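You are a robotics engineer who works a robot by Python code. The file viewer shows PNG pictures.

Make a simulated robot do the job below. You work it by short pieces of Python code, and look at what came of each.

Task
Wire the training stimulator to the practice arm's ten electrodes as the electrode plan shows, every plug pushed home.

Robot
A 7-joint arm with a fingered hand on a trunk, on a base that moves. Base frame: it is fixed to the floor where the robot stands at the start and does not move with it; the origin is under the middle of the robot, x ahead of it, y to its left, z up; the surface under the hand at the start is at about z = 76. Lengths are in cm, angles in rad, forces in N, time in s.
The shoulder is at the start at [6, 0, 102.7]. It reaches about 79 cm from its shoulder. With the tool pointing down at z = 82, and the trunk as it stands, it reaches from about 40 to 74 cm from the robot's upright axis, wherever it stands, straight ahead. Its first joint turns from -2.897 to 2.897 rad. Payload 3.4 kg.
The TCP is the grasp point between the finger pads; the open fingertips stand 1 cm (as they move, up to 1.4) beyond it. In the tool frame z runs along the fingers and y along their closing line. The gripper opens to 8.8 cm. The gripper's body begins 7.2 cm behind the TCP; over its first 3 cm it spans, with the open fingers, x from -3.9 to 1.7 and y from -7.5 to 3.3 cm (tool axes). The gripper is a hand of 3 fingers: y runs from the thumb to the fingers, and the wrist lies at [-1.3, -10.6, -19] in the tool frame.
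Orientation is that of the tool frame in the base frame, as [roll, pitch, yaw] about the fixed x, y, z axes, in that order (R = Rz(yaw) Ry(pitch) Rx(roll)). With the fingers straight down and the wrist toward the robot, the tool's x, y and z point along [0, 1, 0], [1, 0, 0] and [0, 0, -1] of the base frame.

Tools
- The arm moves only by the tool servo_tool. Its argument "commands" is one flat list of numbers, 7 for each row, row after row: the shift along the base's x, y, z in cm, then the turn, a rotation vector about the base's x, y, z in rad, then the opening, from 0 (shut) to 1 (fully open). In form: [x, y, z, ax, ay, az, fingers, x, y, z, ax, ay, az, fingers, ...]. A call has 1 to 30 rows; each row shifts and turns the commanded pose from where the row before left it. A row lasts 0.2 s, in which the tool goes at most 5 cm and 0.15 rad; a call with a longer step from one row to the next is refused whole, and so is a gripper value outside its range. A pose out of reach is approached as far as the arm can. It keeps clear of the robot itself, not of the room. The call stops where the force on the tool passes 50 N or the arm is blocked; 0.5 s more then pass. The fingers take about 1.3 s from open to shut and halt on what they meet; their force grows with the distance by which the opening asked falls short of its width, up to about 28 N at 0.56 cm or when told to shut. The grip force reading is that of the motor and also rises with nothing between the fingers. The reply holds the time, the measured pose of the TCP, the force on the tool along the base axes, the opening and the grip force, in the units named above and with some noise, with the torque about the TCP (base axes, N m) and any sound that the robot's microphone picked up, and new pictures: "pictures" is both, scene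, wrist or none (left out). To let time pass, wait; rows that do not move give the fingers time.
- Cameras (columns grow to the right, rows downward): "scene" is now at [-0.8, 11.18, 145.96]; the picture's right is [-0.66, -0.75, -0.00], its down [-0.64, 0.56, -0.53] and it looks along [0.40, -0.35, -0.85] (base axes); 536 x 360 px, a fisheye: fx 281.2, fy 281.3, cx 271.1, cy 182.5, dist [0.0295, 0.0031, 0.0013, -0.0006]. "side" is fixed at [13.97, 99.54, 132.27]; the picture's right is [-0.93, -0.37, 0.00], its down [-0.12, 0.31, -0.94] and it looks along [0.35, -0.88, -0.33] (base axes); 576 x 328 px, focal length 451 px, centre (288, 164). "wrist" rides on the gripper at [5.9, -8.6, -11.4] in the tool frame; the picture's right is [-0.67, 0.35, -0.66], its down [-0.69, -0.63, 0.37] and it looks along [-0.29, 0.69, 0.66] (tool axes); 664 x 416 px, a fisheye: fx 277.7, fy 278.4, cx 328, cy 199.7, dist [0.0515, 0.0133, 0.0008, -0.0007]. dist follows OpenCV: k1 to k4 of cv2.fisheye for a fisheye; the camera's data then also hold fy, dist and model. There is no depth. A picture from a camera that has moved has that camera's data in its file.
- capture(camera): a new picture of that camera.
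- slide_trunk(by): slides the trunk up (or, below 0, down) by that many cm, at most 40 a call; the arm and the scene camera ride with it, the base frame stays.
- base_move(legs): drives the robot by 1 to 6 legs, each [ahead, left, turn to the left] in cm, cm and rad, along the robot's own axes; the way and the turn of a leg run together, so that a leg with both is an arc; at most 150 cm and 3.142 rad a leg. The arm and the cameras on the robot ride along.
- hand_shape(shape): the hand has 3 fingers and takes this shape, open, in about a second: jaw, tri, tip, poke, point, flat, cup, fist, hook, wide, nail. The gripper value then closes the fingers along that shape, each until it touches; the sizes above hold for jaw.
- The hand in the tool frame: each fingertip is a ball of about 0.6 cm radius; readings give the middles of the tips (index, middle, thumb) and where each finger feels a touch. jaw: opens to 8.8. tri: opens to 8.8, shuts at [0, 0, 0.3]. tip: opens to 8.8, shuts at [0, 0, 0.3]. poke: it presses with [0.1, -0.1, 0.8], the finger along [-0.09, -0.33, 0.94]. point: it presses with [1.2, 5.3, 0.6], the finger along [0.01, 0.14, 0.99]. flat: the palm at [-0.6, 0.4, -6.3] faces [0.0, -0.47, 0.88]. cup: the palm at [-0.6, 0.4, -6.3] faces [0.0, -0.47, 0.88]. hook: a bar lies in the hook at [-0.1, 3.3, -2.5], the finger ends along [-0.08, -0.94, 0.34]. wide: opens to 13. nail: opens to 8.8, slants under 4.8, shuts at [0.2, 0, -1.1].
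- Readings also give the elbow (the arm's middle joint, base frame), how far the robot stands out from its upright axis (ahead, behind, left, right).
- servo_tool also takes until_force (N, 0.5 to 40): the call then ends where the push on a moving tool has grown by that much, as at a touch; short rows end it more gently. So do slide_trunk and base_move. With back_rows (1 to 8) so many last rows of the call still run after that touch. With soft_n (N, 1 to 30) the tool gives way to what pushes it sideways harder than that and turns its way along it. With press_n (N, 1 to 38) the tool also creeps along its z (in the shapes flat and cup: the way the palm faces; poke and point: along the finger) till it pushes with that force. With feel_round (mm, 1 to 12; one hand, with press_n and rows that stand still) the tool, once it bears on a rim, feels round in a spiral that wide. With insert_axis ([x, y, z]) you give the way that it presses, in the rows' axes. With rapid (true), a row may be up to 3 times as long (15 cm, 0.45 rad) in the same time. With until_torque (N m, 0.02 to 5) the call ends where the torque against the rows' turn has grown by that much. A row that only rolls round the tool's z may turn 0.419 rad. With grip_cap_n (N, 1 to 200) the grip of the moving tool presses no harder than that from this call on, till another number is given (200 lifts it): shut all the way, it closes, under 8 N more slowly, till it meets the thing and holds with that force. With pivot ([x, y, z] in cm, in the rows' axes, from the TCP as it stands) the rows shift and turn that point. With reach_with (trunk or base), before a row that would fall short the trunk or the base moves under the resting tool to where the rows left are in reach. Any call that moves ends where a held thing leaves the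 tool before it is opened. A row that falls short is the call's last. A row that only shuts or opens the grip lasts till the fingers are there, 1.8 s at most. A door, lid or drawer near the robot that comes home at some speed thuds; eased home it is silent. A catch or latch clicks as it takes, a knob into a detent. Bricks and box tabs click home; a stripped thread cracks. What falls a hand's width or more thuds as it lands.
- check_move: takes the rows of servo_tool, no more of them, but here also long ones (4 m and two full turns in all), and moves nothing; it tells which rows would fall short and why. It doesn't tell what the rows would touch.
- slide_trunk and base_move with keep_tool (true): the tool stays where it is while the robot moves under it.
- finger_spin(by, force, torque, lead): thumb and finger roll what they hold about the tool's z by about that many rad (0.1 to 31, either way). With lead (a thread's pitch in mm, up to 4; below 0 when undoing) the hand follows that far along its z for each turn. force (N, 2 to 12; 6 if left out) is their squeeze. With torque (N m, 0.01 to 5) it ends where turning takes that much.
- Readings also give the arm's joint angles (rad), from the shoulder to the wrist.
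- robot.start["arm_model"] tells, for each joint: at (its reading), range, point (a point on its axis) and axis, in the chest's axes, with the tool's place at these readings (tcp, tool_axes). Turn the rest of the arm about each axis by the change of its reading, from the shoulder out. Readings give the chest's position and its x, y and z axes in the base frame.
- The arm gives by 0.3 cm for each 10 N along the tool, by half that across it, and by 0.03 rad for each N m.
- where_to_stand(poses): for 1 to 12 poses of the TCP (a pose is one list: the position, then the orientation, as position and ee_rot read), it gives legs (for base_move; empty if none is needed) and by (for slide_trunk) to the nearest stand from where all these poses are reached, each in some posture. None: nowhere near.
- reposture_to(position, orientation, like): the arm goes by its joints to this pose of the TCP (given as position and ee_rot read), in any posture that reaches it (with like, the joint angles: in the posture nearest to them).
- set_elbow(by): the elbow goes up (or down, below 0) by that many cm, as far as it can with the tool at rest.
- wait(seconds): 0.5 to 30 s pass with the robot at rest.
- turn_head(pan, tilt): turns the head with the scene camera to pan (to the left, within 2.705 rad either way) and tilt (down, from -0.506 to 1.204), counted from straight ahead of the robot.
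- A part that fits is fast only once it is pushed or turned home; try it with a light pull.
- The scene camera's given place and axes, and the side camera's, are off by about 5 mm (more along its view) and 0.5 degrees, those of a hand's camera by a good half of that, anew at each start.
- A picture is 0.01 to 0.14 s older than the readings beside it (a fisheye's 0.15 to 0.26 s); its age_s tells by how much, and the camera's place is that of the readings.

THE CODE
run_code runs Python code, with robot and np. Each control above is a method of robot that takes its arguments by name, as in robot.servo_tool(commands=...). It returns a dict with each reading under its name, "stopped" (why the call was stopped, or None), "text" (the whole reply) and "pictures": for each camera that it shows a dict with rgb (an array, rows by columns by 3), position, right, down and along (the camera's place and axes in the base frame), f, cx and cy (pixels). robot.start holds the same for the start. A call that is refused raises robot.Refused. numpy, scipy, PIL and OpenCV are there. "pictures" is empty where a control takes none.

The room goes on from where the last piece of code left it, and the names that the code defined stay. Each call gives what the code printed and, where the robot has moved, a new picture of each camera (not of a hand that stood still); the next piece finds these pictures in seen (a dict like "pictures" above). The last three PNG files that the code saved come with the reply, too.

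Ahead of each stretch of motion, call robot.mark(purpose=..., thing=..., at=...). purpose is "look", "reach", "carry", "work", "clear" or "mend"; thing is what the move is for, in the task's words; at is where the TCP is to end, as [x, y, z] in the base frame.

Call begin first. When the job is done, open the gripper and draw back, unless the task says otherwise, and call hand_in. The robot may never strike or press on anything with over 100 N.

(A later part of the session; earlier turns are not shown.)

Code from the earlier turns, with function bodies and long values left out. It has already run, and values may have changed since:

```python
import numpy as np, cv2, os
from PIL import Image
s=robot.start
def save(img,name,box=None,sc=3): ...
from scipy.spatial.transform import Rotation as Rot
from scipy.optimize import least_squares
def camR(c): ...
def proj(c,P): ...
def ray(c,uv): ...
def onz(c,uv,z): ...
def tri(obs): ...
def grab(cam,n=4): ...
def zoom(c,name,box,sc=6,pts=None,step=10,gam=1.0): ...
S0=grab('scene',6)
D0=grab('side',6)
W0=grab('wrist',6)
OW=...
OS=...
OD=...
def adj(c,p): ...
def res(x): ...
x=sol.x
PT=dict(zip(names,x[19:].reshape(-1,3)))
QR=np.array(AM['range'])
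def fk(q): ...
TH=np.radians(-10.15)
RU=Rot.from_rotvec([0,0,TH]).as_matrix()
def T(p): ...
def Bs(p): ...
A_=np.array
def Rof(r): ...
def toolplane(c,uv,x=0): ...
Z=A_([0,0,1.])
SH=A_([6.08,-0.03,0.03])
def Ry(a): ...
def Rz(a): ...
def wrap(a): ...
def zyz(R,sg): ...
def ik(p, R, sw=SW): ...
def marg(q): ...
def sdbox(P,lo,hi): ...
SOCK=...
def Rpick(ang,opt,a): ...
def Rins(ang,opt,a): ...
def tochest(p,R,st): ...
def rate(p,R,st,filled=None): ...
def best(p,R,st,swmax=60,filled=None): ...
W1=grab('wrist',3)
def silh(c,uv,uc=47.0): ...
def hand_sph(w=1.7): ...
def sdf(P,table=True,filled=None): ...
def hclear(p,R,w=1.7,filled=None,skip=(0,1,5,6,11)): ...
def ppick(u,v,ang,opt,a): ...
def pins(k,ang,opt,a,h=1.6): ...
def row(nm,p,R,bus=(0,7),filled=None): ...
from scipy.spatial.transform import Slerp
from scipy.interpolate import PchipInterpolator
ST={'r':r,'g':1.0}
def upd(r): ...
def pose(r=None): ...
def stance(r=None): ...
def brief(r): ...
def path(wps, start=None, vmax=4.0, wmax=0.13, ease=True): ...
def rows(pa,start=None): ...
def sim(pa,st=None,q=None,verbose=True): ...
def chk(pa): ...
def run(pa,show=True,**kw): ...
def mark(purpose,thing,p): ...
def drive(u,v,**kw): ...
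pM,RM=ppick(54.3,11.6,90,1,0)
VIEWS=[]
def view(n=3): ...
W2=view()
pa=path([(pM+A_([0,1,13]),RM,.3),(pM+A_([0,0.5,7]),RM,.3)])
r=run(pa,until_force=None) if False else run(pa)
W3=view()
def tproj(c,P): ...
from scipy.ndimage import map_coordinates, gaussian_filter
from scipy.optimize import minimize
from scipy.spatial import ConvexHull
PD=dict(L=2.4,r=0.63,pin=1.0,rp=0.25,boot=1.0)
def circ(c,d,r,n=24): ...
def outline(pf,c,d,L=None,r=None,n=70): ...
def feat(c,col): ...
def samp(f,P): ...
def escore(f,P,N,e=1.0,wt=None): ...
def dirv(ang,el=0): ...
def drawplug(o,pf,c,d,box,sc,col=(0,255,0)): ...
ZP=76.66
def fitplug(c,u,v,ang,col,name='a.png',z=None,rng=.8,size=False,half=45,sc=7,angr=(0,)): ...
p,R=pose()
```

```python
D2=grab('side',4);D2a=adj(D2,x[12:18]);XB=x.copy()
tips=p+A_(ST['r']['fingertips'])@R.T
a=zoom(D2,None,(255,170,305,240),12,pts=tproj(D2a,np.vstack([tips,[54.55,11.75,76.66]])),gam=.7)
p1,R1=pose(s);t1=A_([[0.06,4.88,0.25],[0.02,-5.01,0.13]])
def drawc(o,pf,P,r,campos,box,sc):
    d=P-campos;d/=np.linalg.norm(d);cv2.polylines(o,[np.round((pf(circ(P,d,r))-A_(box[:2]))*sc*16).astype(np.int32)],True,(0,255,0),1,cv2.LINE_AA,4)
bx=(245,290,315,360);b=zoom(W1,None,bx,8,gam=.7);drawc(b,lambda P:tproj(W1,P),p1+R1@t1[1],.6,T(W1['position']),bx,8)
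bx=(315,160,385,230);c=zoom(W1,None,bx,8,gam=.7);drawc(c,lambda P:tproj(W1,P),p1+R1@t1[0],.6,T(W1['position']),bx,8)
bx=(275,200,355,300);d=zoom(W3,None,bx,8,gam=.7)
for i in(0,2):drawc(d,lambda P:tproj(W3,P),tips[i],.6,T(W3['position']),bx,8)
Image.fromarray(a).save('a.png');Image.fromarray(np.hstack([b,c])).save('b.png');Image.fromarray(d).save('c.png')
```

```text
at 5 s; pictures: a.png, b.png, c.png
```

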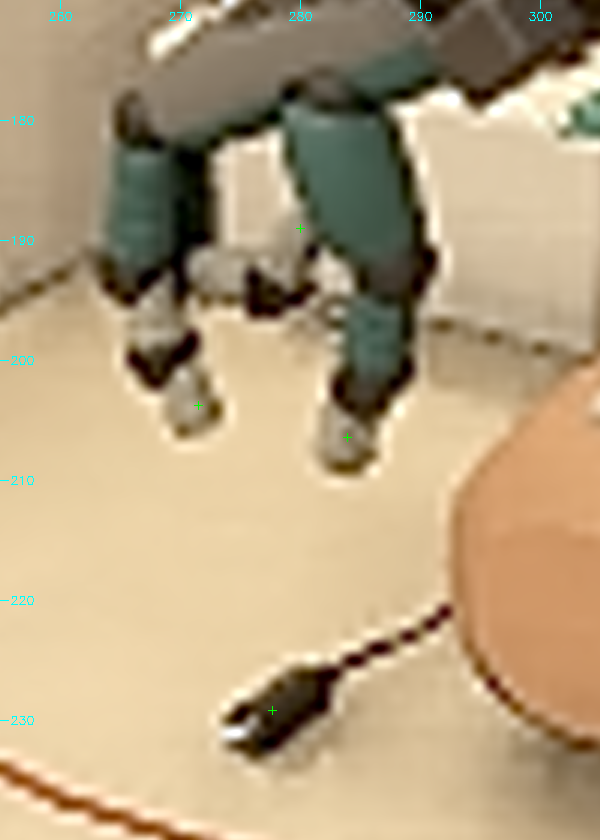

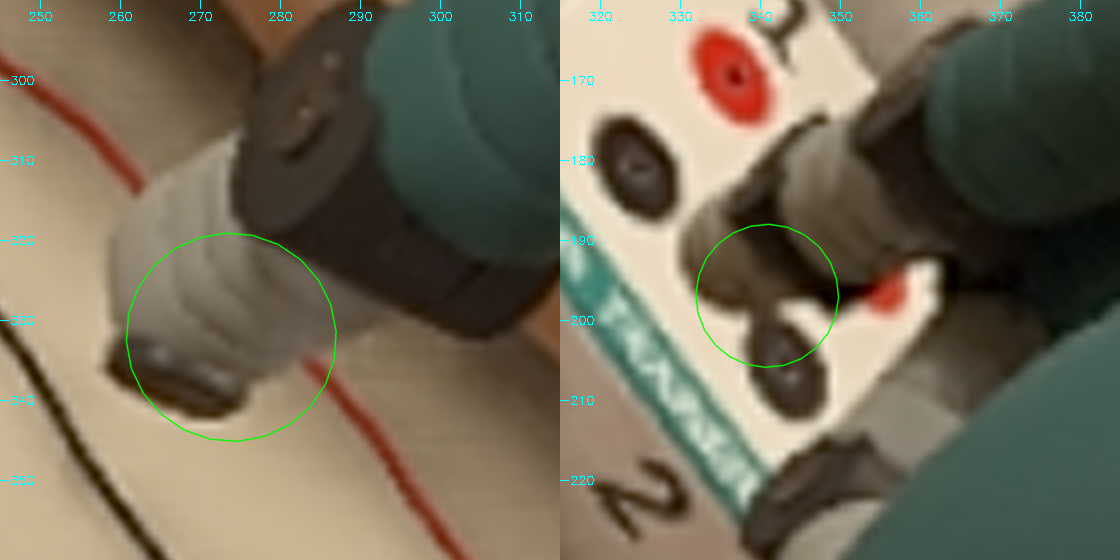

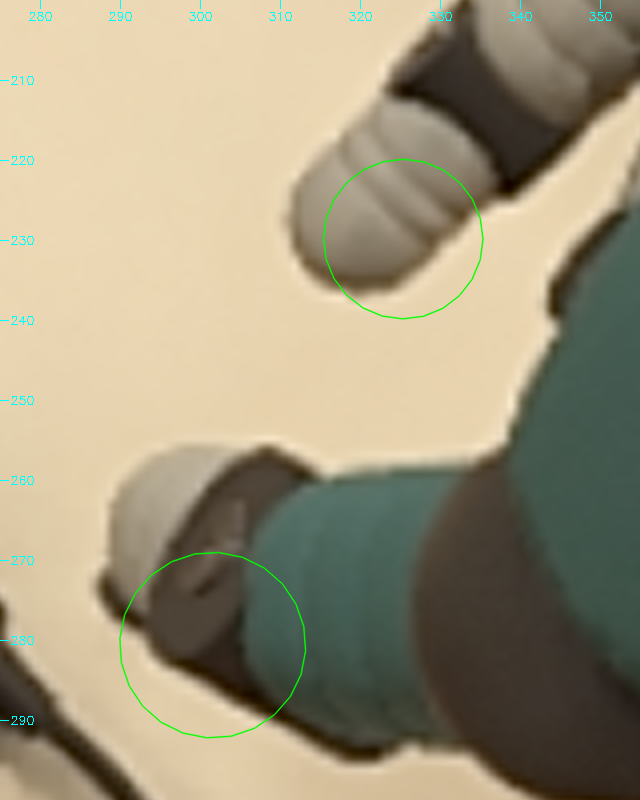

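```python
RM=Rpick(89,1,0);pM=A_([54.4,11.3,76.95])
mark('reach','left plug of the black lead in the gap',pM)
r=run(path([(pM+Z*1.0,RM,.3)],vmax=2.5))
p,R=pose()
r=run(path([(pM-Z*.5,RM,.3)],vmax=.3,ease=False),until_force=2)
print(r['text'])
W4=view();zoom(W4,'a.png',(250,180,380,310),6,gam=.7)
```

```text
t 6.3 stop: None | p [54.48 11.29 77.96] F [ 0.2 -0.6  0.6] Tq [-0.01 -0.01 -0.05] w 2.61 gf 0.1 q [ 0.71  0.64  0.39  2.03  0.53 -0.14 -0.81]
    {'fingertips': [[0.04, 1.87, 0.38], [-0.69, -0.28, -3.96], [-0.05, -2.0, 0.19]], "joints allow a turn about the tool's z of": [6.109, -3.142]}
t 8.0 stop: stopped in row 6: the force on the tool changed by as much as was asked; the commanded pose now lies on the row's line, as far along as the tool got | p [54.42 11.08 77.03] F [ 0.5 -0.   1.9] Tq [ 0.01 -0.03  0.  ] w 2.61 gf 0.0 q [ 0.72  0.67  0.41  2.03  0.5  -0.17 -0.81]
    {'fingertips': [[0.04, 1.87, 0.38], [-0.69, -0.28, -3.96], [-0.05, -2.0, 0.19]], 'touch': [[0.27, 2.11, 0.96], None, None], "joints allow a turn about the tool's z of": [6.109, -3.142], 'stopped in row 6': "the force on the tool changed by as much as was asked; the commanded pose now lies on the row's line, as far along as the tool got"}
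t: 8.0
position: [55.52, 1.32, 77.03]
ee_rot: [3.14, 0.001, 1.375]
wrist_force: [0.5, -0.1, 1.9]
torque: [0.0, -0.03, 0.0]
grip_width: 2.61
grasp_force: 0.0
shape: tip
fingertips: [[0.04, 1.87, 0.38], [-0.69, -0.28, -3.96], [-0.05, -2.0, 0.19]]
touch: [[0.27, 2.11, 0.96], -, -]
joint angles: [0.724, 0.674, 0.41, 2.026, 0.503, -0.171, -0.806]
elbow: [26.59, 3.07, 121.25]
joints allow a turn about the tool's z of: [6.109, -3.142]
trunk travel left (down, up): [-50.0, 9.0]
robot x, y, heading: [5.43, 14.15, -0.0]
stands out: [54.2, 27.1, 28.1, 28.1]
chest position: [5.45, 14.57, 102.65]
chest axes: [[1.0, -0.0017, 0.0003], [0.0017, 1.0, -0.0002], [-0.0003, 0.0002, 1.0]]
head pan, tilt: [-0.721, 1.014]
stopped in row 6: the force on the tool changed by as much as was asked; the commanded pose now lies on the row's line, as far along as the tool got
at 8 s; pictures: scene, wrist, side, a.png
```

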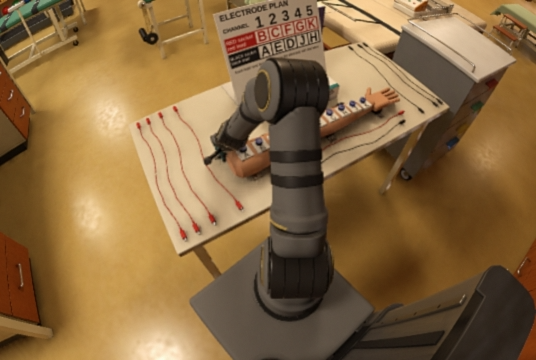

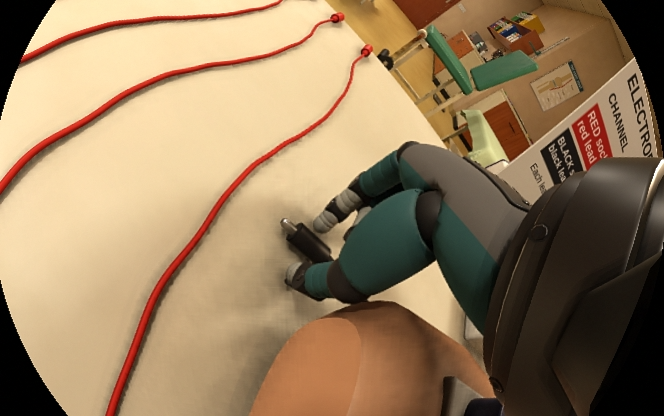

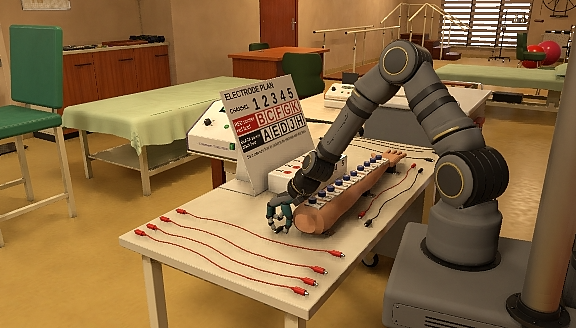

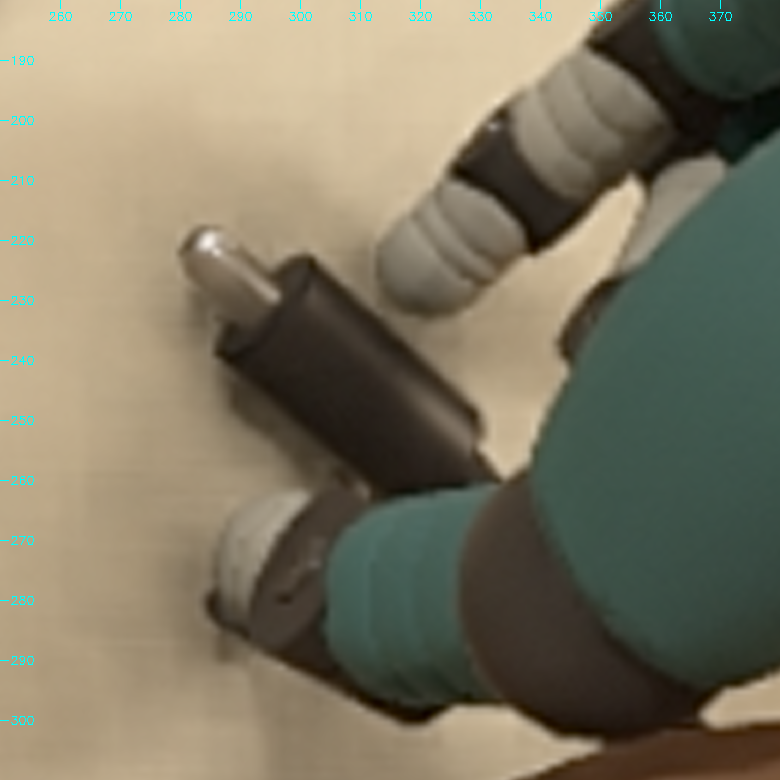

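```python
r=upd(robot.servo_tool(commands=[0,0,0.03,0,0,0,0.0],grip_cap_n=16));ST['g']=0;brief(r)
p,R=pose()
mark('carry','black lead, drawn out of the gap',[56,41,110])
pa=path([(p+A_([0.3,2,3]),R,0)],vmax=1.5);pa+=pa[-1:]
r=run(pa)
W5=view();zoom(W5,'a.png',(250,180,380,310),6,gam=.7)
```

```text
t 9.5 stop: None | p [54.47 11.09 77.04] F [-0.2 -0.4  0.3] Tq [0.   0.03 0.  ] w 0.62 gf 16.0 q [ 0.72  0.67  0.41  2.02  0.51 -0.17 -0.81]
    {'fingertips': [[0.21, 0.71, 0.33], [-0.71, -0.31, -4.22], [-0.48, -1.04, 0.09]], 'touch': [[0.09, 0.6, 0.27], None, [-0.33, -0.7, 0.2]], "joints allow a turn about the tool's z of": [6.109, -3.142]}
t 10.8 stop: None | p [54.81 13.17 79.98] F [-0.2 -0.2 -0.1] Tq [ 0.03  0.02 -0.02] w 0.52 gf 15.7 q [ 0.56  0.55  0.29  2.04  0.62 -0.09 -0.79]
    {'fingertips': [[0.09, 0.72, 0.43], [-0.63, -0.2, -4.88], [0.26, -1.22, 0.2]], 'touch': [[0.14, 0.47, 0.4], None, [0.2, -0.85, 0.15]], "joints allow a turn about the tool's z of": [0.349, -3.142]}
at 11 s; pictures: scene, wrist, side, a.png
```

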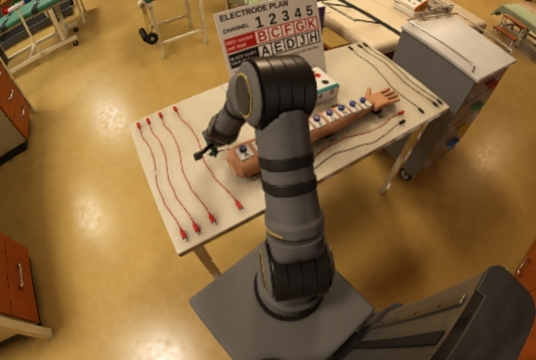

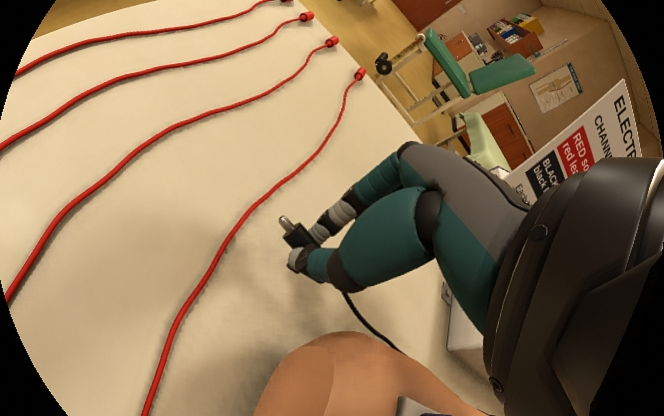

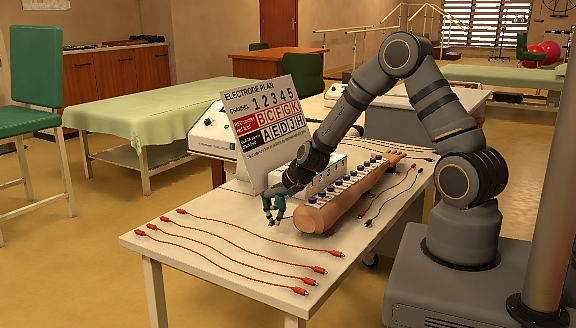

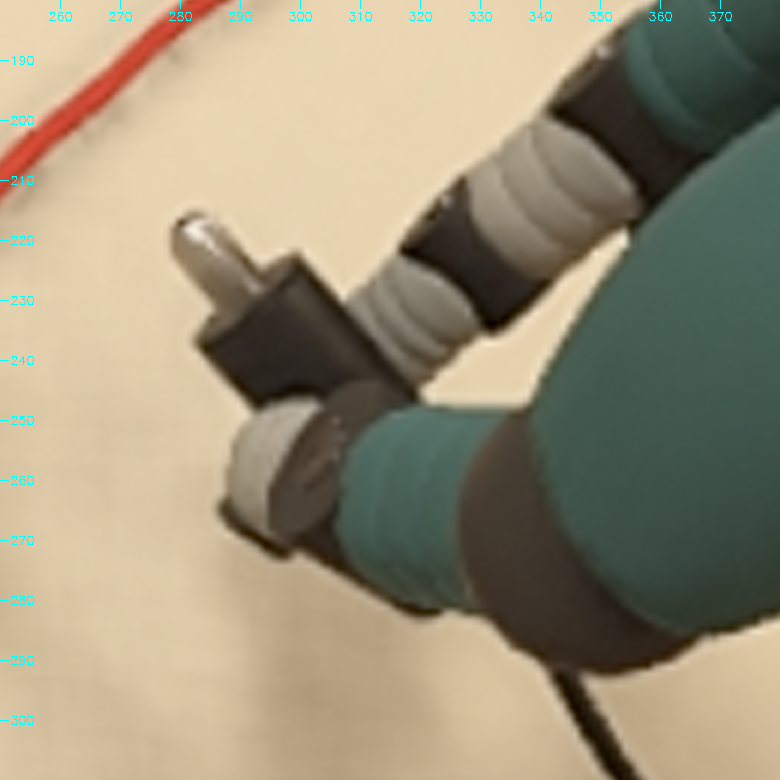

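```python
p,R=pose()
mark('carry','black lead, drawn out of the gap',[58,45,100])
pa=path([(A_([56,24,91]),R,0),(A_([58,45,100]),R,0)],vmax=3.5);pa+=pa[-1:];sim(pa);chk(pa)
r=run(pa)
W6=view();D3=grab('side',3);S3=grab('scene',3)
zoom(W6,'a.png',(250,180,380,310),6,gam=.7);zoom(D3,'b.png',(150,100,360,280),5)
```

```text
n=12 margin 0.51 dq 0.29 hand 5.3 (row 0) forearm 11.6 wristR 36 sw -20..4 qend [-0.83  0.62 -0.59  1.26 -0.04  0.8   0.64]
  check: every row is in reach
t 14.2 stop: None | p [ 57.84  45.12 100.02] F [-0.3 -0.2  0. ] Tq [0.02 0.01 0.01] w 0.5 gf 16.2 q [-1.02  0.74 -0.96  1.25  0.33  0.83  0.43]
    {'fingertips': [[0.09, 0.72, 0.43], [-0.63, -0.2, -4.88], [-0.21, -1.12, 0.14]], 'touch': [[-0.06, 0.48, 0.31], None, [-0.19, -0.74, 0.23]], "joints allow a turn about the tool's z of": [0.698, -1.571]}
at 15 s; pictures: scene, wrist, side, a.png, b.png
```

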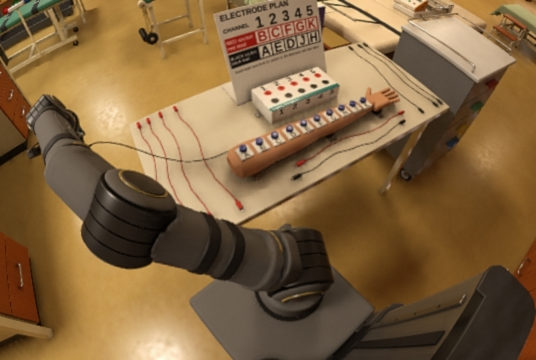

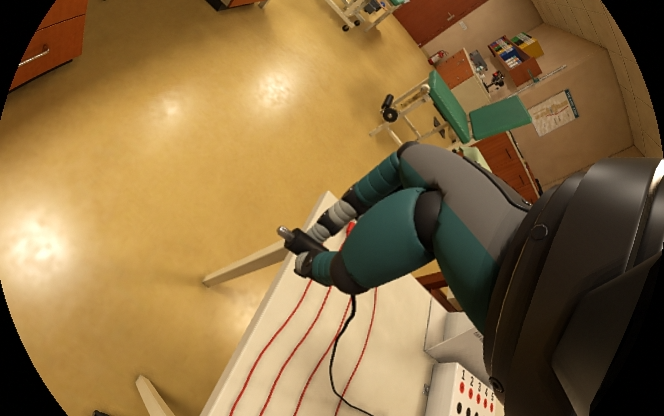

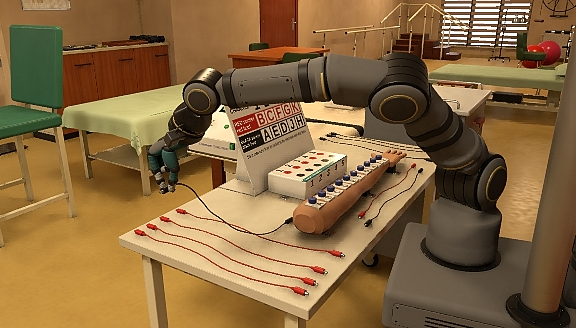

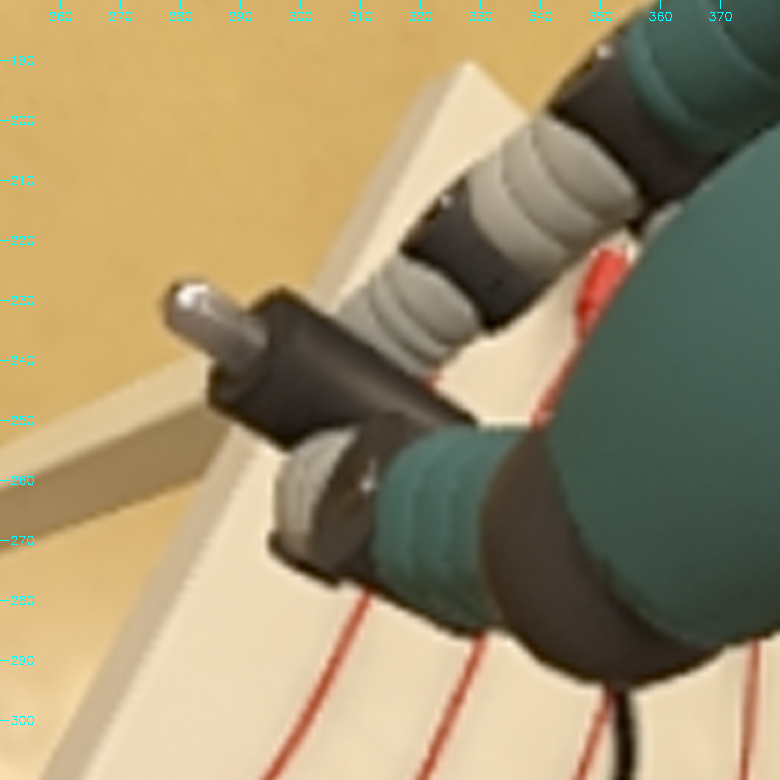

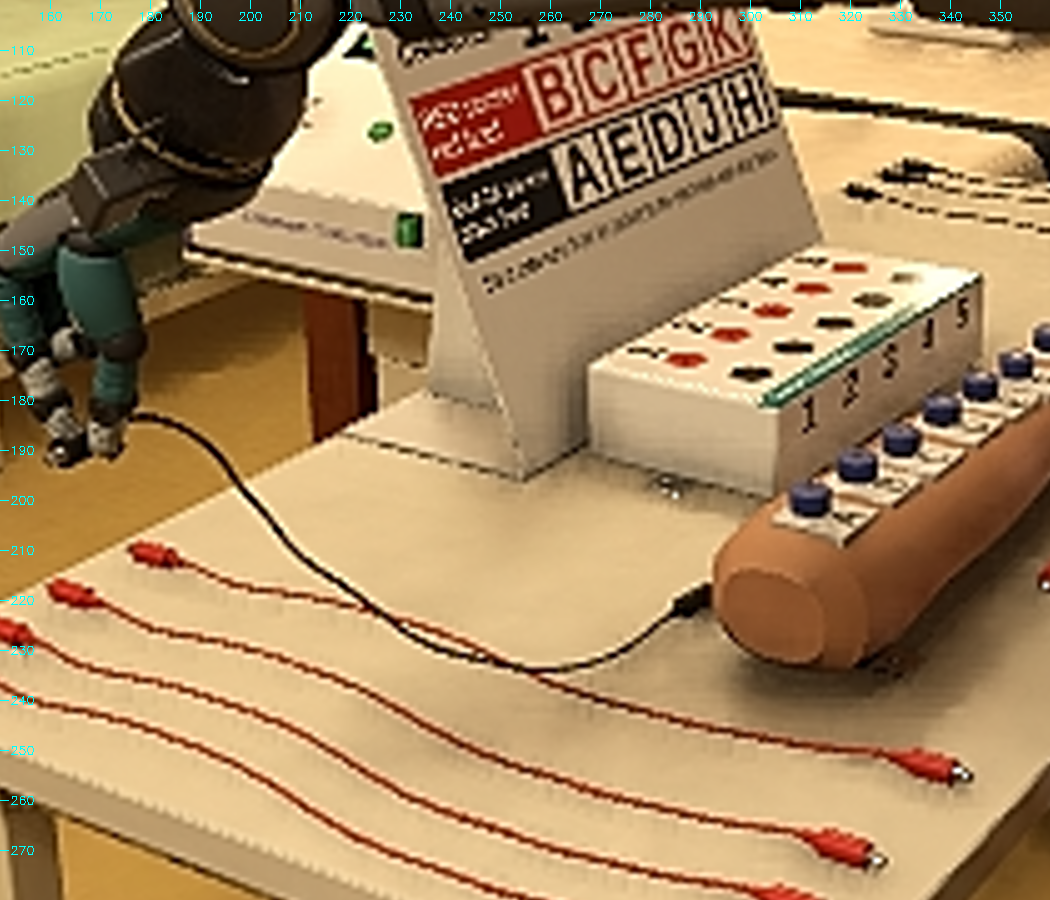

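```python
def sidefix(c):return adj(c,XB[12:18])
print(T(onz(sidefix(D3),(288,220.6),76.68)))
print([(u,v,hclear(*ppick(u,v,-90,-1,45),filled=['A'])) for u,v in[(54,5),(54,8),(54.5,9),(55,10),(55,7)]])
p,R=pose()
for ang in(-110,-90,-70):
    pA,RA=pins('A',ang,1,0,h=1.4)
    Rm=Slerp([0,1],Rot.from_matrix([R,RA]))(.5).as_matrix()
    pa=path([(A_([60,49,100]),R,0),(A_([52,30,102]),Rm,0),(pA+A_([0,2,9]),RA,0),(pA+Z*4,RA,0)]);print(ang);sim(pa);chk(pa)
```

```text
[54.859  6.107 76.68 ]
[(54, 5, (np.float64(-0.8), 2)), (54, 8, (np.float64(0.8), 2)), (54.5, 9, (np.float64(1.6), 2)), (55, 10, (np.float64(1.7), 7)), (55, 7, (np.float64(1.3), 2))]
-110
  n=15 margin 0.63 dq 0.21 hand 5.1 (row 14) forearm 11.8 wristR 37 sw -64..-38 qend [-1.11  1.33 -1.1   1.92 -0.6   0.86  0.71]
  check: every row is in reach
-90
  n=16 margin 0.30 dq 0.19 hand 5.1 (row 15) forearm 11.8 wristR 30 sw -84..-38 qend [-1.42  1.58 -1.22  2.24 -0.59  0.36  0.86]
  check: every row is in reach
-70
  n=15 margin 0.01 dq 0.47 hand 5.1 (row 14) forearm 11.9 wristR 22 sw -100..-38 qend [-1.59  1.78 -1.15  2.51  0.75 -0.24 -0.3 ]
  check: every row is in reach
at 15 s; pictures: scene, wrist, side
```

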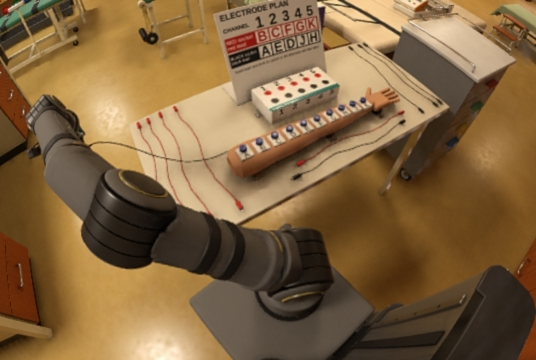

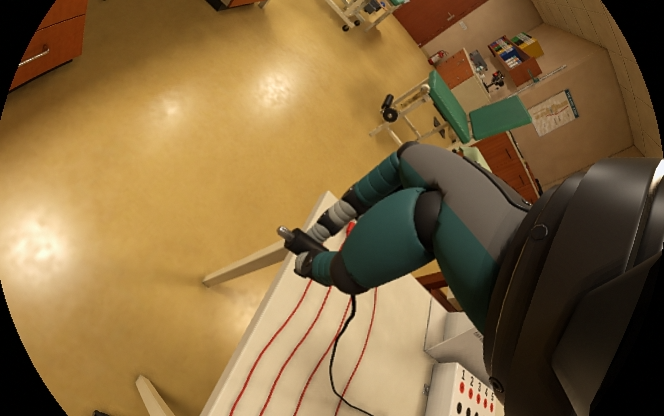

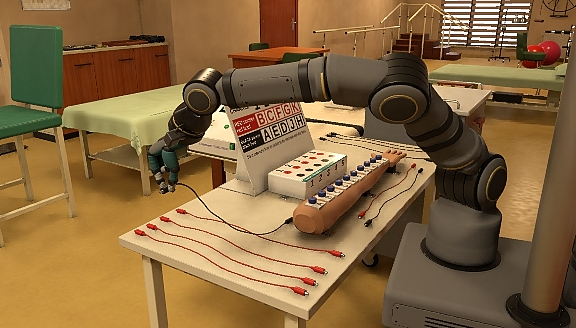

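```python
pA,RA=pins('A',-108,1,0,h=1.4)
mark('carry','black plug to electrode A',pA)
Rm=Slerp([0,1],Rot.from_matrix([R,RA]))(.5).as_matrix()
pa=path([(A_([60,48.5,100]),R,0),(A_([50,30,102]),Rm,0),(pA+A_([0,2,10]),RA,0),(pA+Z*7,RA,0)]);pa+=pa[-1:]*2
r=run(pa)
W7=view();D4=grab('side',3)
zoom(W7,'a.png',(150,100,380,310),5,gam=.7,pts=tproj(W7,list(SOCK.values())));zoom(D4,'b.png',(230,130,360,280),6)
```

```text
t 18.1 stop: None | p [47.17  6.99 94.2 ] F [-0.3 -0.1 -0.1] Tq [-0.02 -0.01  0.  ] w 0.49 gf 15.1 q [-1.2   1.37 -1.24  1.99 -0.49  0.76  0.57]
    {'mean force': [0.06, -0.08, -0.5], 'fingertips': [[0.08, 0.8, 0.43], [-0.63, -0.2, -4.88], [0.18, -0.92, 0.15]], 'touch': [[0.11, 0.66, 0.43], None, [0.13, -0.76, 0.26]], "joints allow a turn about the tool's z of": [1.047, -2.443]}
at 19 s; pictures: scene, wrist, side, a.png, b.png
```

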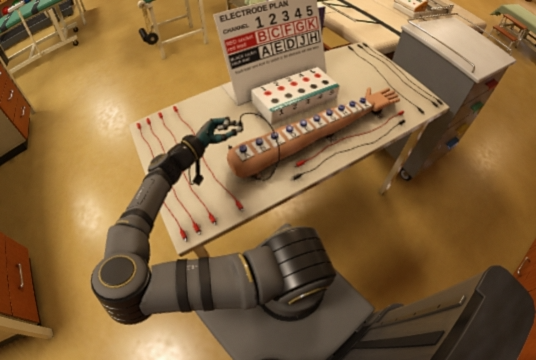

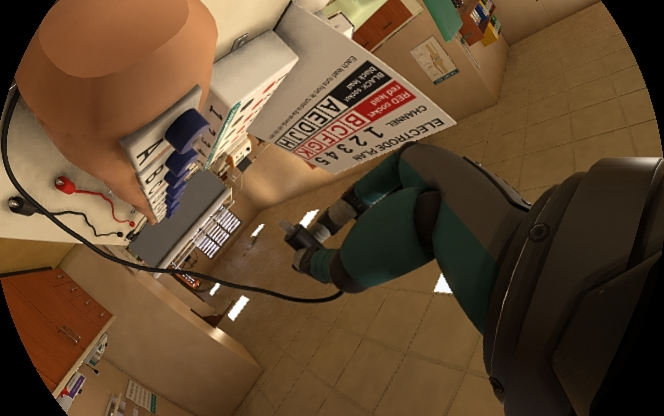

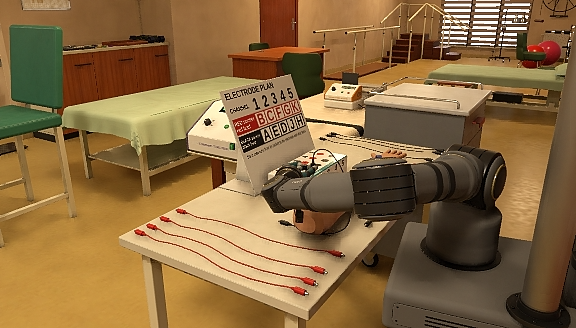

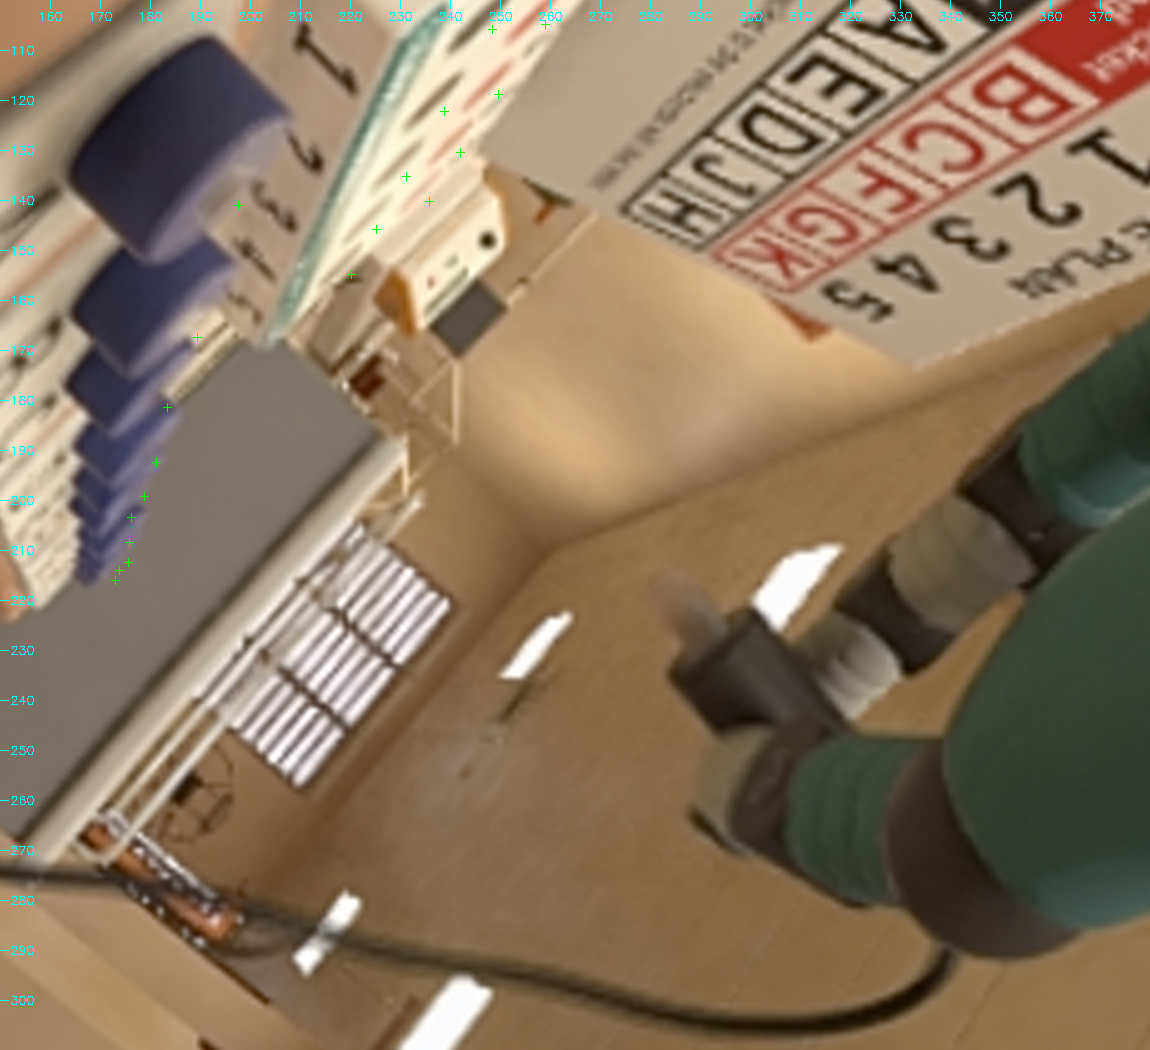

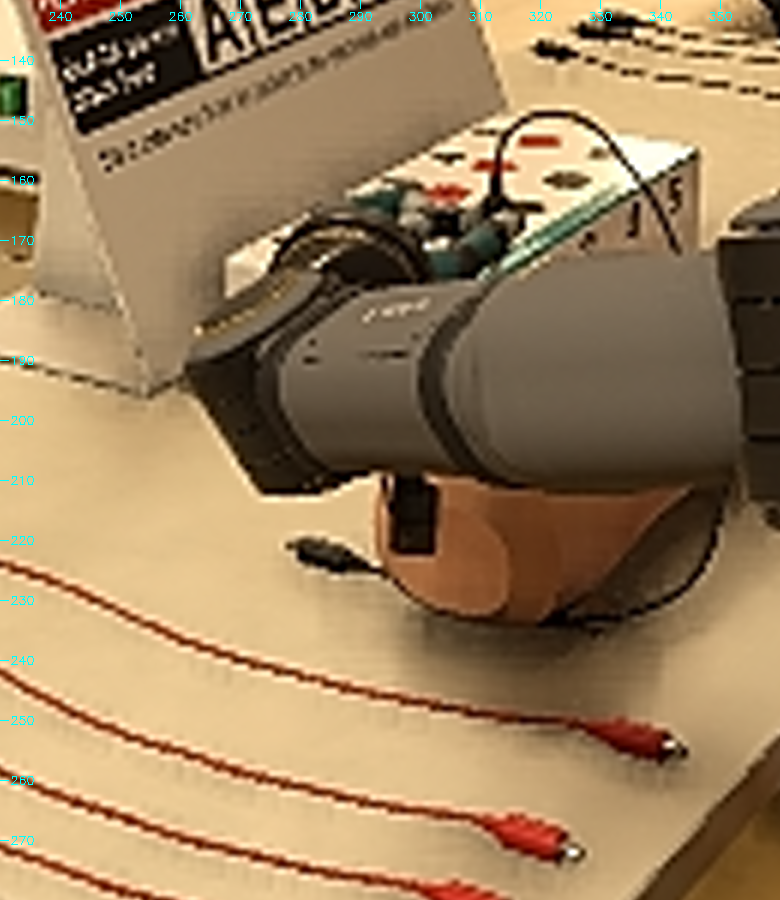

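```python
def bluef(c):
    im=np.asarray(c['rgb'],float);return np.clip(((im[...,2]-im[...,0])/(im[...,2]+im[...,0]+20)+.17)/.25,0,1)
CAP=dict(r=1.15,h=1.25)
def fitcap(c,P,size=False,pf=None,rng=6,mask=None):
    pf=pf or (lambda Q:tproj(c,Q));f0=bluef(c)
    def cost(x,f,e):
        r_,h_=(x[2]/10,x[3]/10) if size else (CAP['r'],CAP['h'])
        Pp,N=outline(pf,P-Z*h_/2,Z,h_,r_);return -escore(f,Pp+x[:2],N,e)
    ex=[CAP['r']*10,CAP['h']*10] if size else [];f1=gaussian_filter(f0,1.2)
    x=min([A_([a,b]+ex,float) for a in range(-rng,rng+1,2) for b in range(-rng,rng+1,2)],key=lambda x:cost(x,f1,2))
    o=minimize(cost,x,args=(gaussian_filter(f0,.6),1),method='Nelder-Mead',options=dict(initial_simplex=np.vstack([x,x+np.eye(len(x))]),xatol=1e-2,fatol=1e-5))
    return pf(P)[0]+o.x[:2],o.x.round(2),round(-o.fun,2)
for nm,c,ks in(('W0',W0,'ABCDEFHJK'),('W2',W2,'ABCEFGHJK'),('W7',W7,'A')):
    for k in ks:print(nm,k,fitcap(c,SOCK[k],True))
zoom(W7,'a.png',(150,90,230,170),10,gam=.7)
zoom(W7,'b.png',(0,0,330,260),4,gam=.7,step=20,pts=tproj(W7,[T(PT[k]) for k in('tfl','tfr','tbl','pbl','ptl','FRl','FBl')]))
zoom(W2,'c.png',(370,265,450,365),9,gam=.7)
```

```text
W0 A (array([191.799, 102.277]), array([ 0.41, -0.45,  9.95,  8.47]), np.float64(0.66))
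W0 B (array([213.693, 133.662]), array([ 0.07, -0.48, 10.13,  7.03]), np.float64(0.65))
W0 C (array([236.606, 167.02 ]), array([-0.26, -0.52, 10.01,  8.2 ]), np.float64(0.66))
W0 D (array([261.45 , 199.344]), array([-0.35, -0.89, 10.09,  7.8 ]), np.float64(0.64))
W0 E (array([286.184, 231.163]), array([ 0.04, -1.35,  9.6 , 10.53]), np.float64(0.61))
W0 F (array([309.125, 261.659]), array([ 0.11, -1.27,  9.5 , 10.82]), np.float64(0.56))
W0 H (array([353.629, 312.884]), array([ 0.25, -1.62,  9.79, 11.44]), np.float64(0.59))
W0 J (array([370.463, 335.403]), array([ 0.04, -0.81,  9.99,  9.52]), np.float64(0.6))
W0 K (array([385.824, 354.401]), array([-0.66, -0.66,  9.16, 10.66]), np.float64(0.64))
W2 A (array([245.89 , 205.937]), array([-0.61, -0.8 , 10.46,  6.5 ]), np.float64(0.64))
W2 B (array([272.736, 239.475]), array([-0.4 , -1.11, 10.01,  9.18]), np.float64(0.62))
W2 C (array([297.808, 271.326]), array([-0.42, -1.16,  9.72,  9.47]), np.float64(0.57))
W2 E (array([344.895, 325.122]), array([ 0.37, -1.12,  9.31, 11.67]), np.float64(0.57))
W2 F (array([363.262, 347.446]), array([ 0.05, -0.77,  9.71,  9.62]), np.float64(0.63))
W2 G (array([382.456, 366.197]), array([ 0.87, -0.98,  9.65, 10.23]), np.float64(0.64))
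W2 H (array([398.185, 382.714]), array([ 0.28, -0.88,  9.27, 10.45]), np.float64(0.63))
W2 J (array([411.108, 396.895]), array([ 0.94, -0.78,  9.5 ,  9.77]), np.float64(0.6))
W2 K (array([421.461, 409.21 ]), array([-0.4 , -0.71,  9.38,  8.63]), np.float64(0.62))
W7 A (array([191.119, 134.186]), array([-6.4 , -6.86,  9.69,  8.59]), np.float64(0.49))
at 19 s; pictures: a.png, b.png, c.png
```

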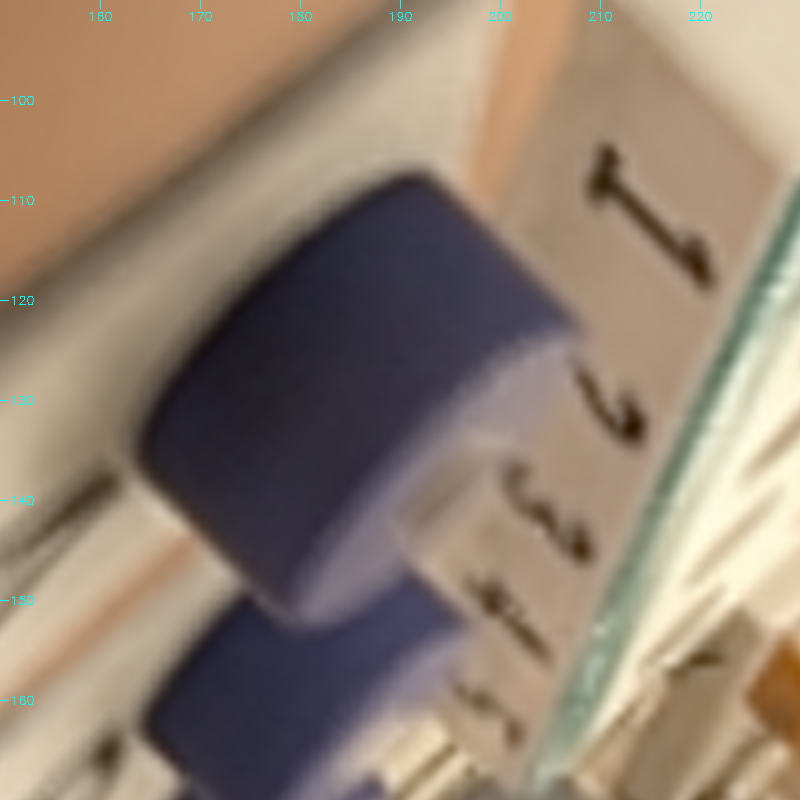

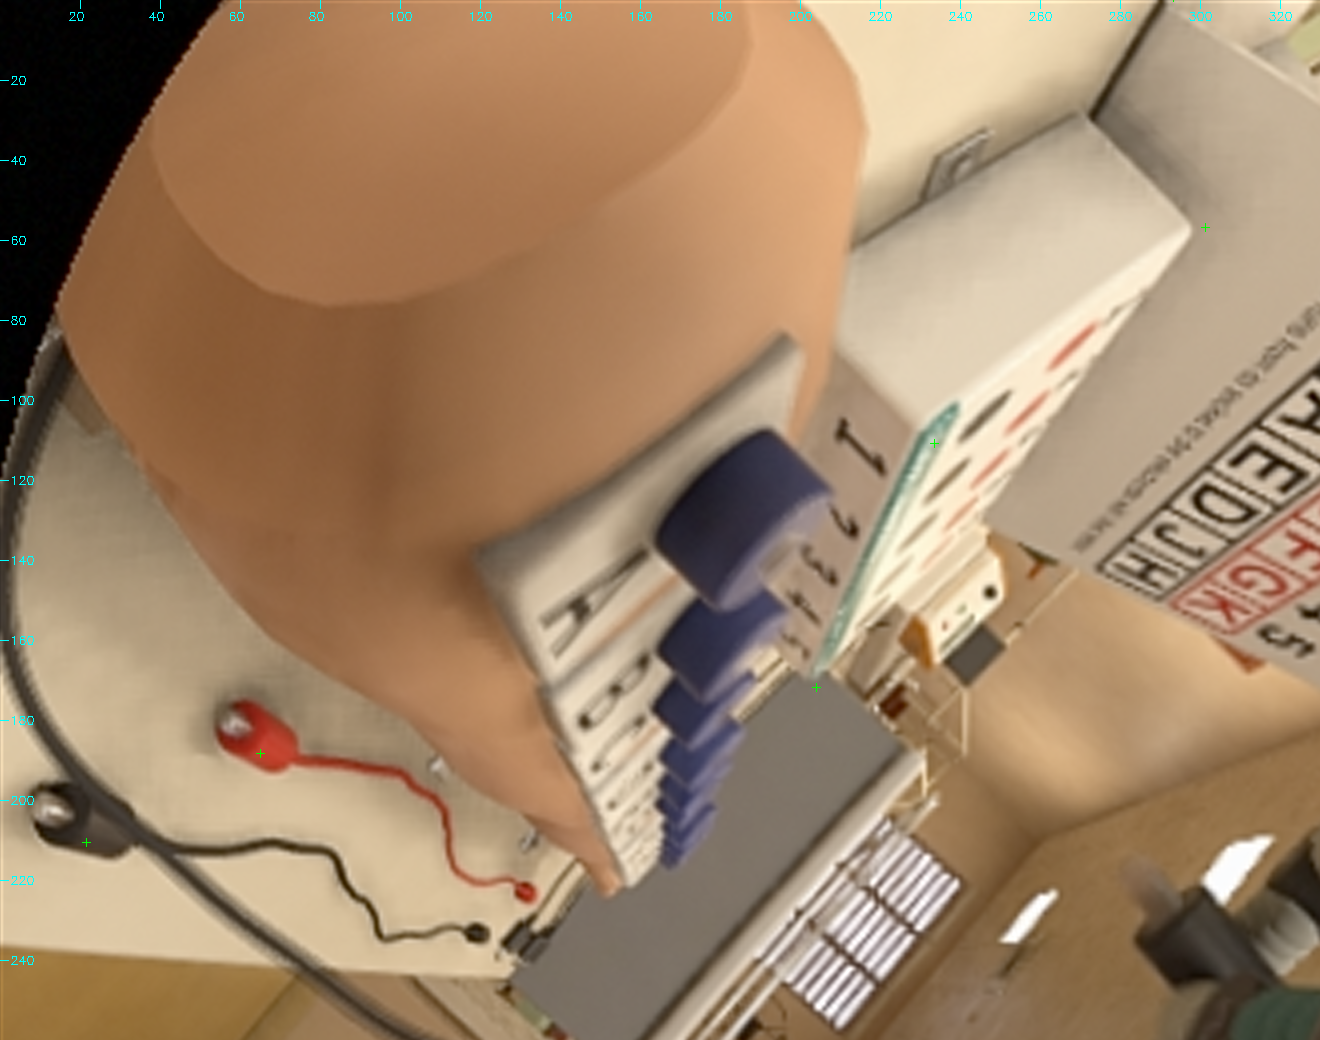

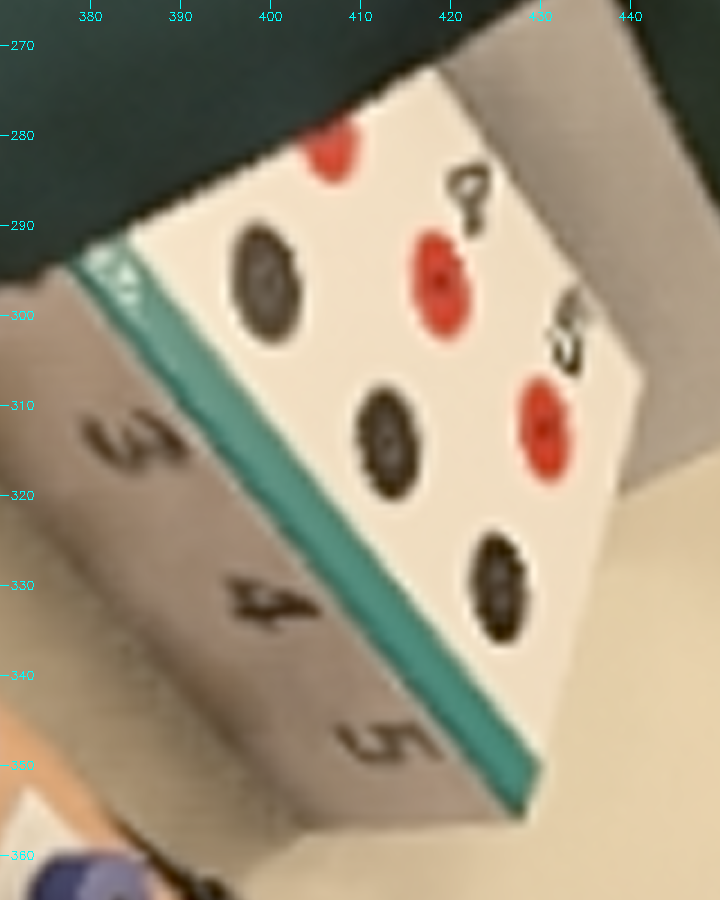

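```python
def nominal():
    ts=[];rs=[]
    for c in VIEWS:
        Rr=Rof(c['r']);ts.append(Rr.T@(c['position']-c['r']['position']));rs.append(camR(c)@Rr)
    return np.median(ts,0),Rot.from_matrix(A_(rs)).mean().as_matrix(),A_(ts).std(0)
TC,CC,sd=nominal();print(TC,sd)
def adjc(c,h):
    c=dict(c);R=camR(c);c['position']=c['position']+R.T@h[:3];R=Rot.from_rotvec(h[3:6]).as_matrix()@R
    c['right'],c['down'],c['along']=R;return c
def toolcam(h):
    c=dict(W0);c['position']=TC.copy();c['right'],c['down'],c['along']=CC;return adjc(c,h)
def cpose(c):
    R=camR(c).T@CC;return T(c['position']-R@TC),RU.T@R
OBS=[('w',W0,dict(OW,b2=(343.3,206.3))),('s',S0,dict(OS,tbr=(282.1,73.3))),('d',D0,OD),
('w',W2,dict(b3=(399.6,296.4),b4=(413,314.2),b5=(425.5,330.3),r4=(418.8,296.3),r5=(430.4,312.7),tfr=(427.8,356.2),tbr=(441.4,307),A=(246.8,205.5),B=(273.5,239.3),C=(298.5,271.5),E=(345,325.3),F=(363.8,347.5),G=(382.8,366.5),H=(398.8,383.3),J=(411.3,397.3),K=(422.3,410),FRl=(254.5,341.7),FBl=(219.2,342.3),Mr=(396,368.3))),
('w',W7,dict(A=(194.5,138.5),B=(184.5,164.3),tfl=(229.5,106),tbl=(297.5,57.5),tfr=(203.5,169),b1=(246,104),r1=(268,86),b2=(236.5,120),r2=(256,103),r3=(247.3,117),b3=(229,132.5),r4=(240.5,128.3),FRl=(64,184),FRr=(131.3,223),FBr=(119,233),ptr=(333,173.5),ptl=(456,123))),
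('w',W3,dict(Ml=(259.5,273),A=(356.7,414.3))),('w',W4,dict(Ml=(308,243.5)))]
FT=[((0.02,-5.01,0.13),(270.7,323.5)),((0.06,4.88,0.25),(338.5,190.5)),((0.04,1.87,0.38),(322,223)),((-0.05,-2.0,0.19),(297.5,273))]
PTT={k:T(v) for k,v in PT.items()};PTT.update(SOCK);PTT.update(tbr=A_([72,-38.6,82.5]),ptr=T([76.2,-59.5,107.8]),FRr=T([28.96,-62.6,76.7]),FBr=T([25.9,-58.4,76.7]))
HE=np.zeros(6)
def bundle(verbose=True):
    global HE,HS,HD
    cnt={}
    for _,_,o in OBS:
        for k in o:cnt[k]=cnt.get(k,0)+1
    nm=sorted(k for k in cnt if cnt[k]>=2 and k in PTT);ix={k:i for i,k in enumerate(nm)}
    pl=[ix[k] for k in nm if k[0] in'LRM' or k[:2] in('FB','FR')];nv=len(OBS)
    ob=[(t,c,[ix[k] for k in o if k in ix],A_([o[k] for k in o if k in ix],float)) for t,c,o in OBS]
    el=[ix[k] for k in 'ABCDEFGHJK'];ir=[ix['r%d'%i] for i in range(1,6)];ib=[ix['b%d'%i] for i in range(1,6)]
    def res(x):
        h=dict(w=x[:6],s=x[6:12],d=x[12:18]);pv=x[18:18+3*nv].reshape(-1,3);P=x[18+3*nv:].reshape(-1,3);r=[]
        for j,(t,c,idx,uv) in enumerate(ob): r.append(((proj(adjc(c,h[t]),Bs(P[idx])+pv[j])-uv)/.5).ravel())
        r.append(pv.ravel()/.03)
        r.append(((proj(toolcam(h['w']),A_([f[0] for f in FT]))-A_([f[1] for f in FT]))/1.5).ravel())
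        for t,sg in(('w',.6),('s',1),('d',1)):r+=[h[t][:3]/(.5*sg),h[t][3:]/(.008*sg)]
        r.append((P[pl,2]-76.68)/.05)
        r.append(np.diff(P[el,:2],2,axis=0).ravel()/.03)
        for ii in(ir,ib):r.append(np.diff(P[ii,:2],2,axis=0).ravel()/.01)
        r.append(np.diff(P[ir,:2]-P[ib,:2],axis=0).ravel()/.01);r.append(np.diff(P[ir+ib,2])/.01)
        return np.concatenate(r)
    x0=np.r_[HE,np.zeros(12+3*nv),A_([PTT[k] for k in nm]).ravel()]
    so=least_squares(res,x0,loss='soft_l1');x=so.x;HE,HS,HD=x[:6],x[6:12],x[12:18];P=x[18+3*nv:].reshape(-1,3)
    for k in nm:
        PTT[k]=P[ix[k]]
        if k in SOCK:SOCK[k]=P[ix[k]].copy()
    if verbose:
        print('HE',HE.round(4),'tool offs',(CC.T@HE[:3]).round(2),'rms',np.sqrt(np.mean(so.fun**2)).round(2))
        for j,(t,c,idx,uv) in enumerate(ob):
            e=proj(adjc(c,dict(w=HE,s=HS,d=HD)[t]),Bs(P[idx]))-uv;print(t,len(idx),'mean',e.mean(0).round(2),'max',np.abs(e).max().round(1),nm[idx[np.abs(e).max(1).argmax()]],end=' | ')
        print();print((proj(toolcam(HE),A_([f[0] for f in FT]))-A_([f[1] for f in FT])).round(1).tolist())
        print({k:v.round(2).tolist() for k,v in SOCK.items()})
bundle()
```

```text
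[  5.863  -8.513 -11.457] [0.116 0.096 0.077]
HE [ 0.15   0.371 -0.103  0.003 -0.002  0.001] tool offs [-0.33 -0.25 -0.03] rms 0.62
w 33 mean [ 0.   -0.03] max 1.0 tfl | s 37 mean [-0.01  0.  ] max 0.8 ptl | d 48 mean [-0.01  0.  ] max 0.8 tbl | w 19 mean [-0.25 -0.17] max 0.9 H | w 17 mean [ 0.57 -0.06] max 2.4 B | w 2 mean [1.08 1.52] max 3.5 A | w 1 mean [-0.6   0.78] max 0.8 Ml | 
[[-0.7, -0.6], [-0.6, 0.3], [-1.4, -0.8], [-0.6, 0.4]]
{'A': [47.08, 6.58, 85.71], 'B': [47.04, 1.37, 85.55], 'C': [47.03, -3.84, 85.29], 'D': [47.02, -9.04, 85.27], 'E': [47.01, -14.25, 85.06], 'F': [46.99, -19.45, 84.7], 'G': [46.98, -24.65, 84.87], 'H': [46.95, -29.85, 84.71], 'J': [46.93, -35.05, 84.39], 'K': [46.9, -40.24, 84.03], 'r1': [67.05, -13.43, 82.45], 'b1': [62.27, -13.42, 82.45], 'r2': [67.08, -18.98, 82.45], 'b2': [62.31, -18.97, 82.45], 'r3': [67.12, -24.53, 82.45], 'b3': [62.35, -24.52, 82.45], 'r4': [67.16, -30.09, 82.45], 'b4': [62.38, -30.08, 82.45], 'r5': [67.19, -35.64, 82.45], 'b5': [62.42, -35.63, 82.45]}
at 19 s; pictures: none, as the robot has not moved
```

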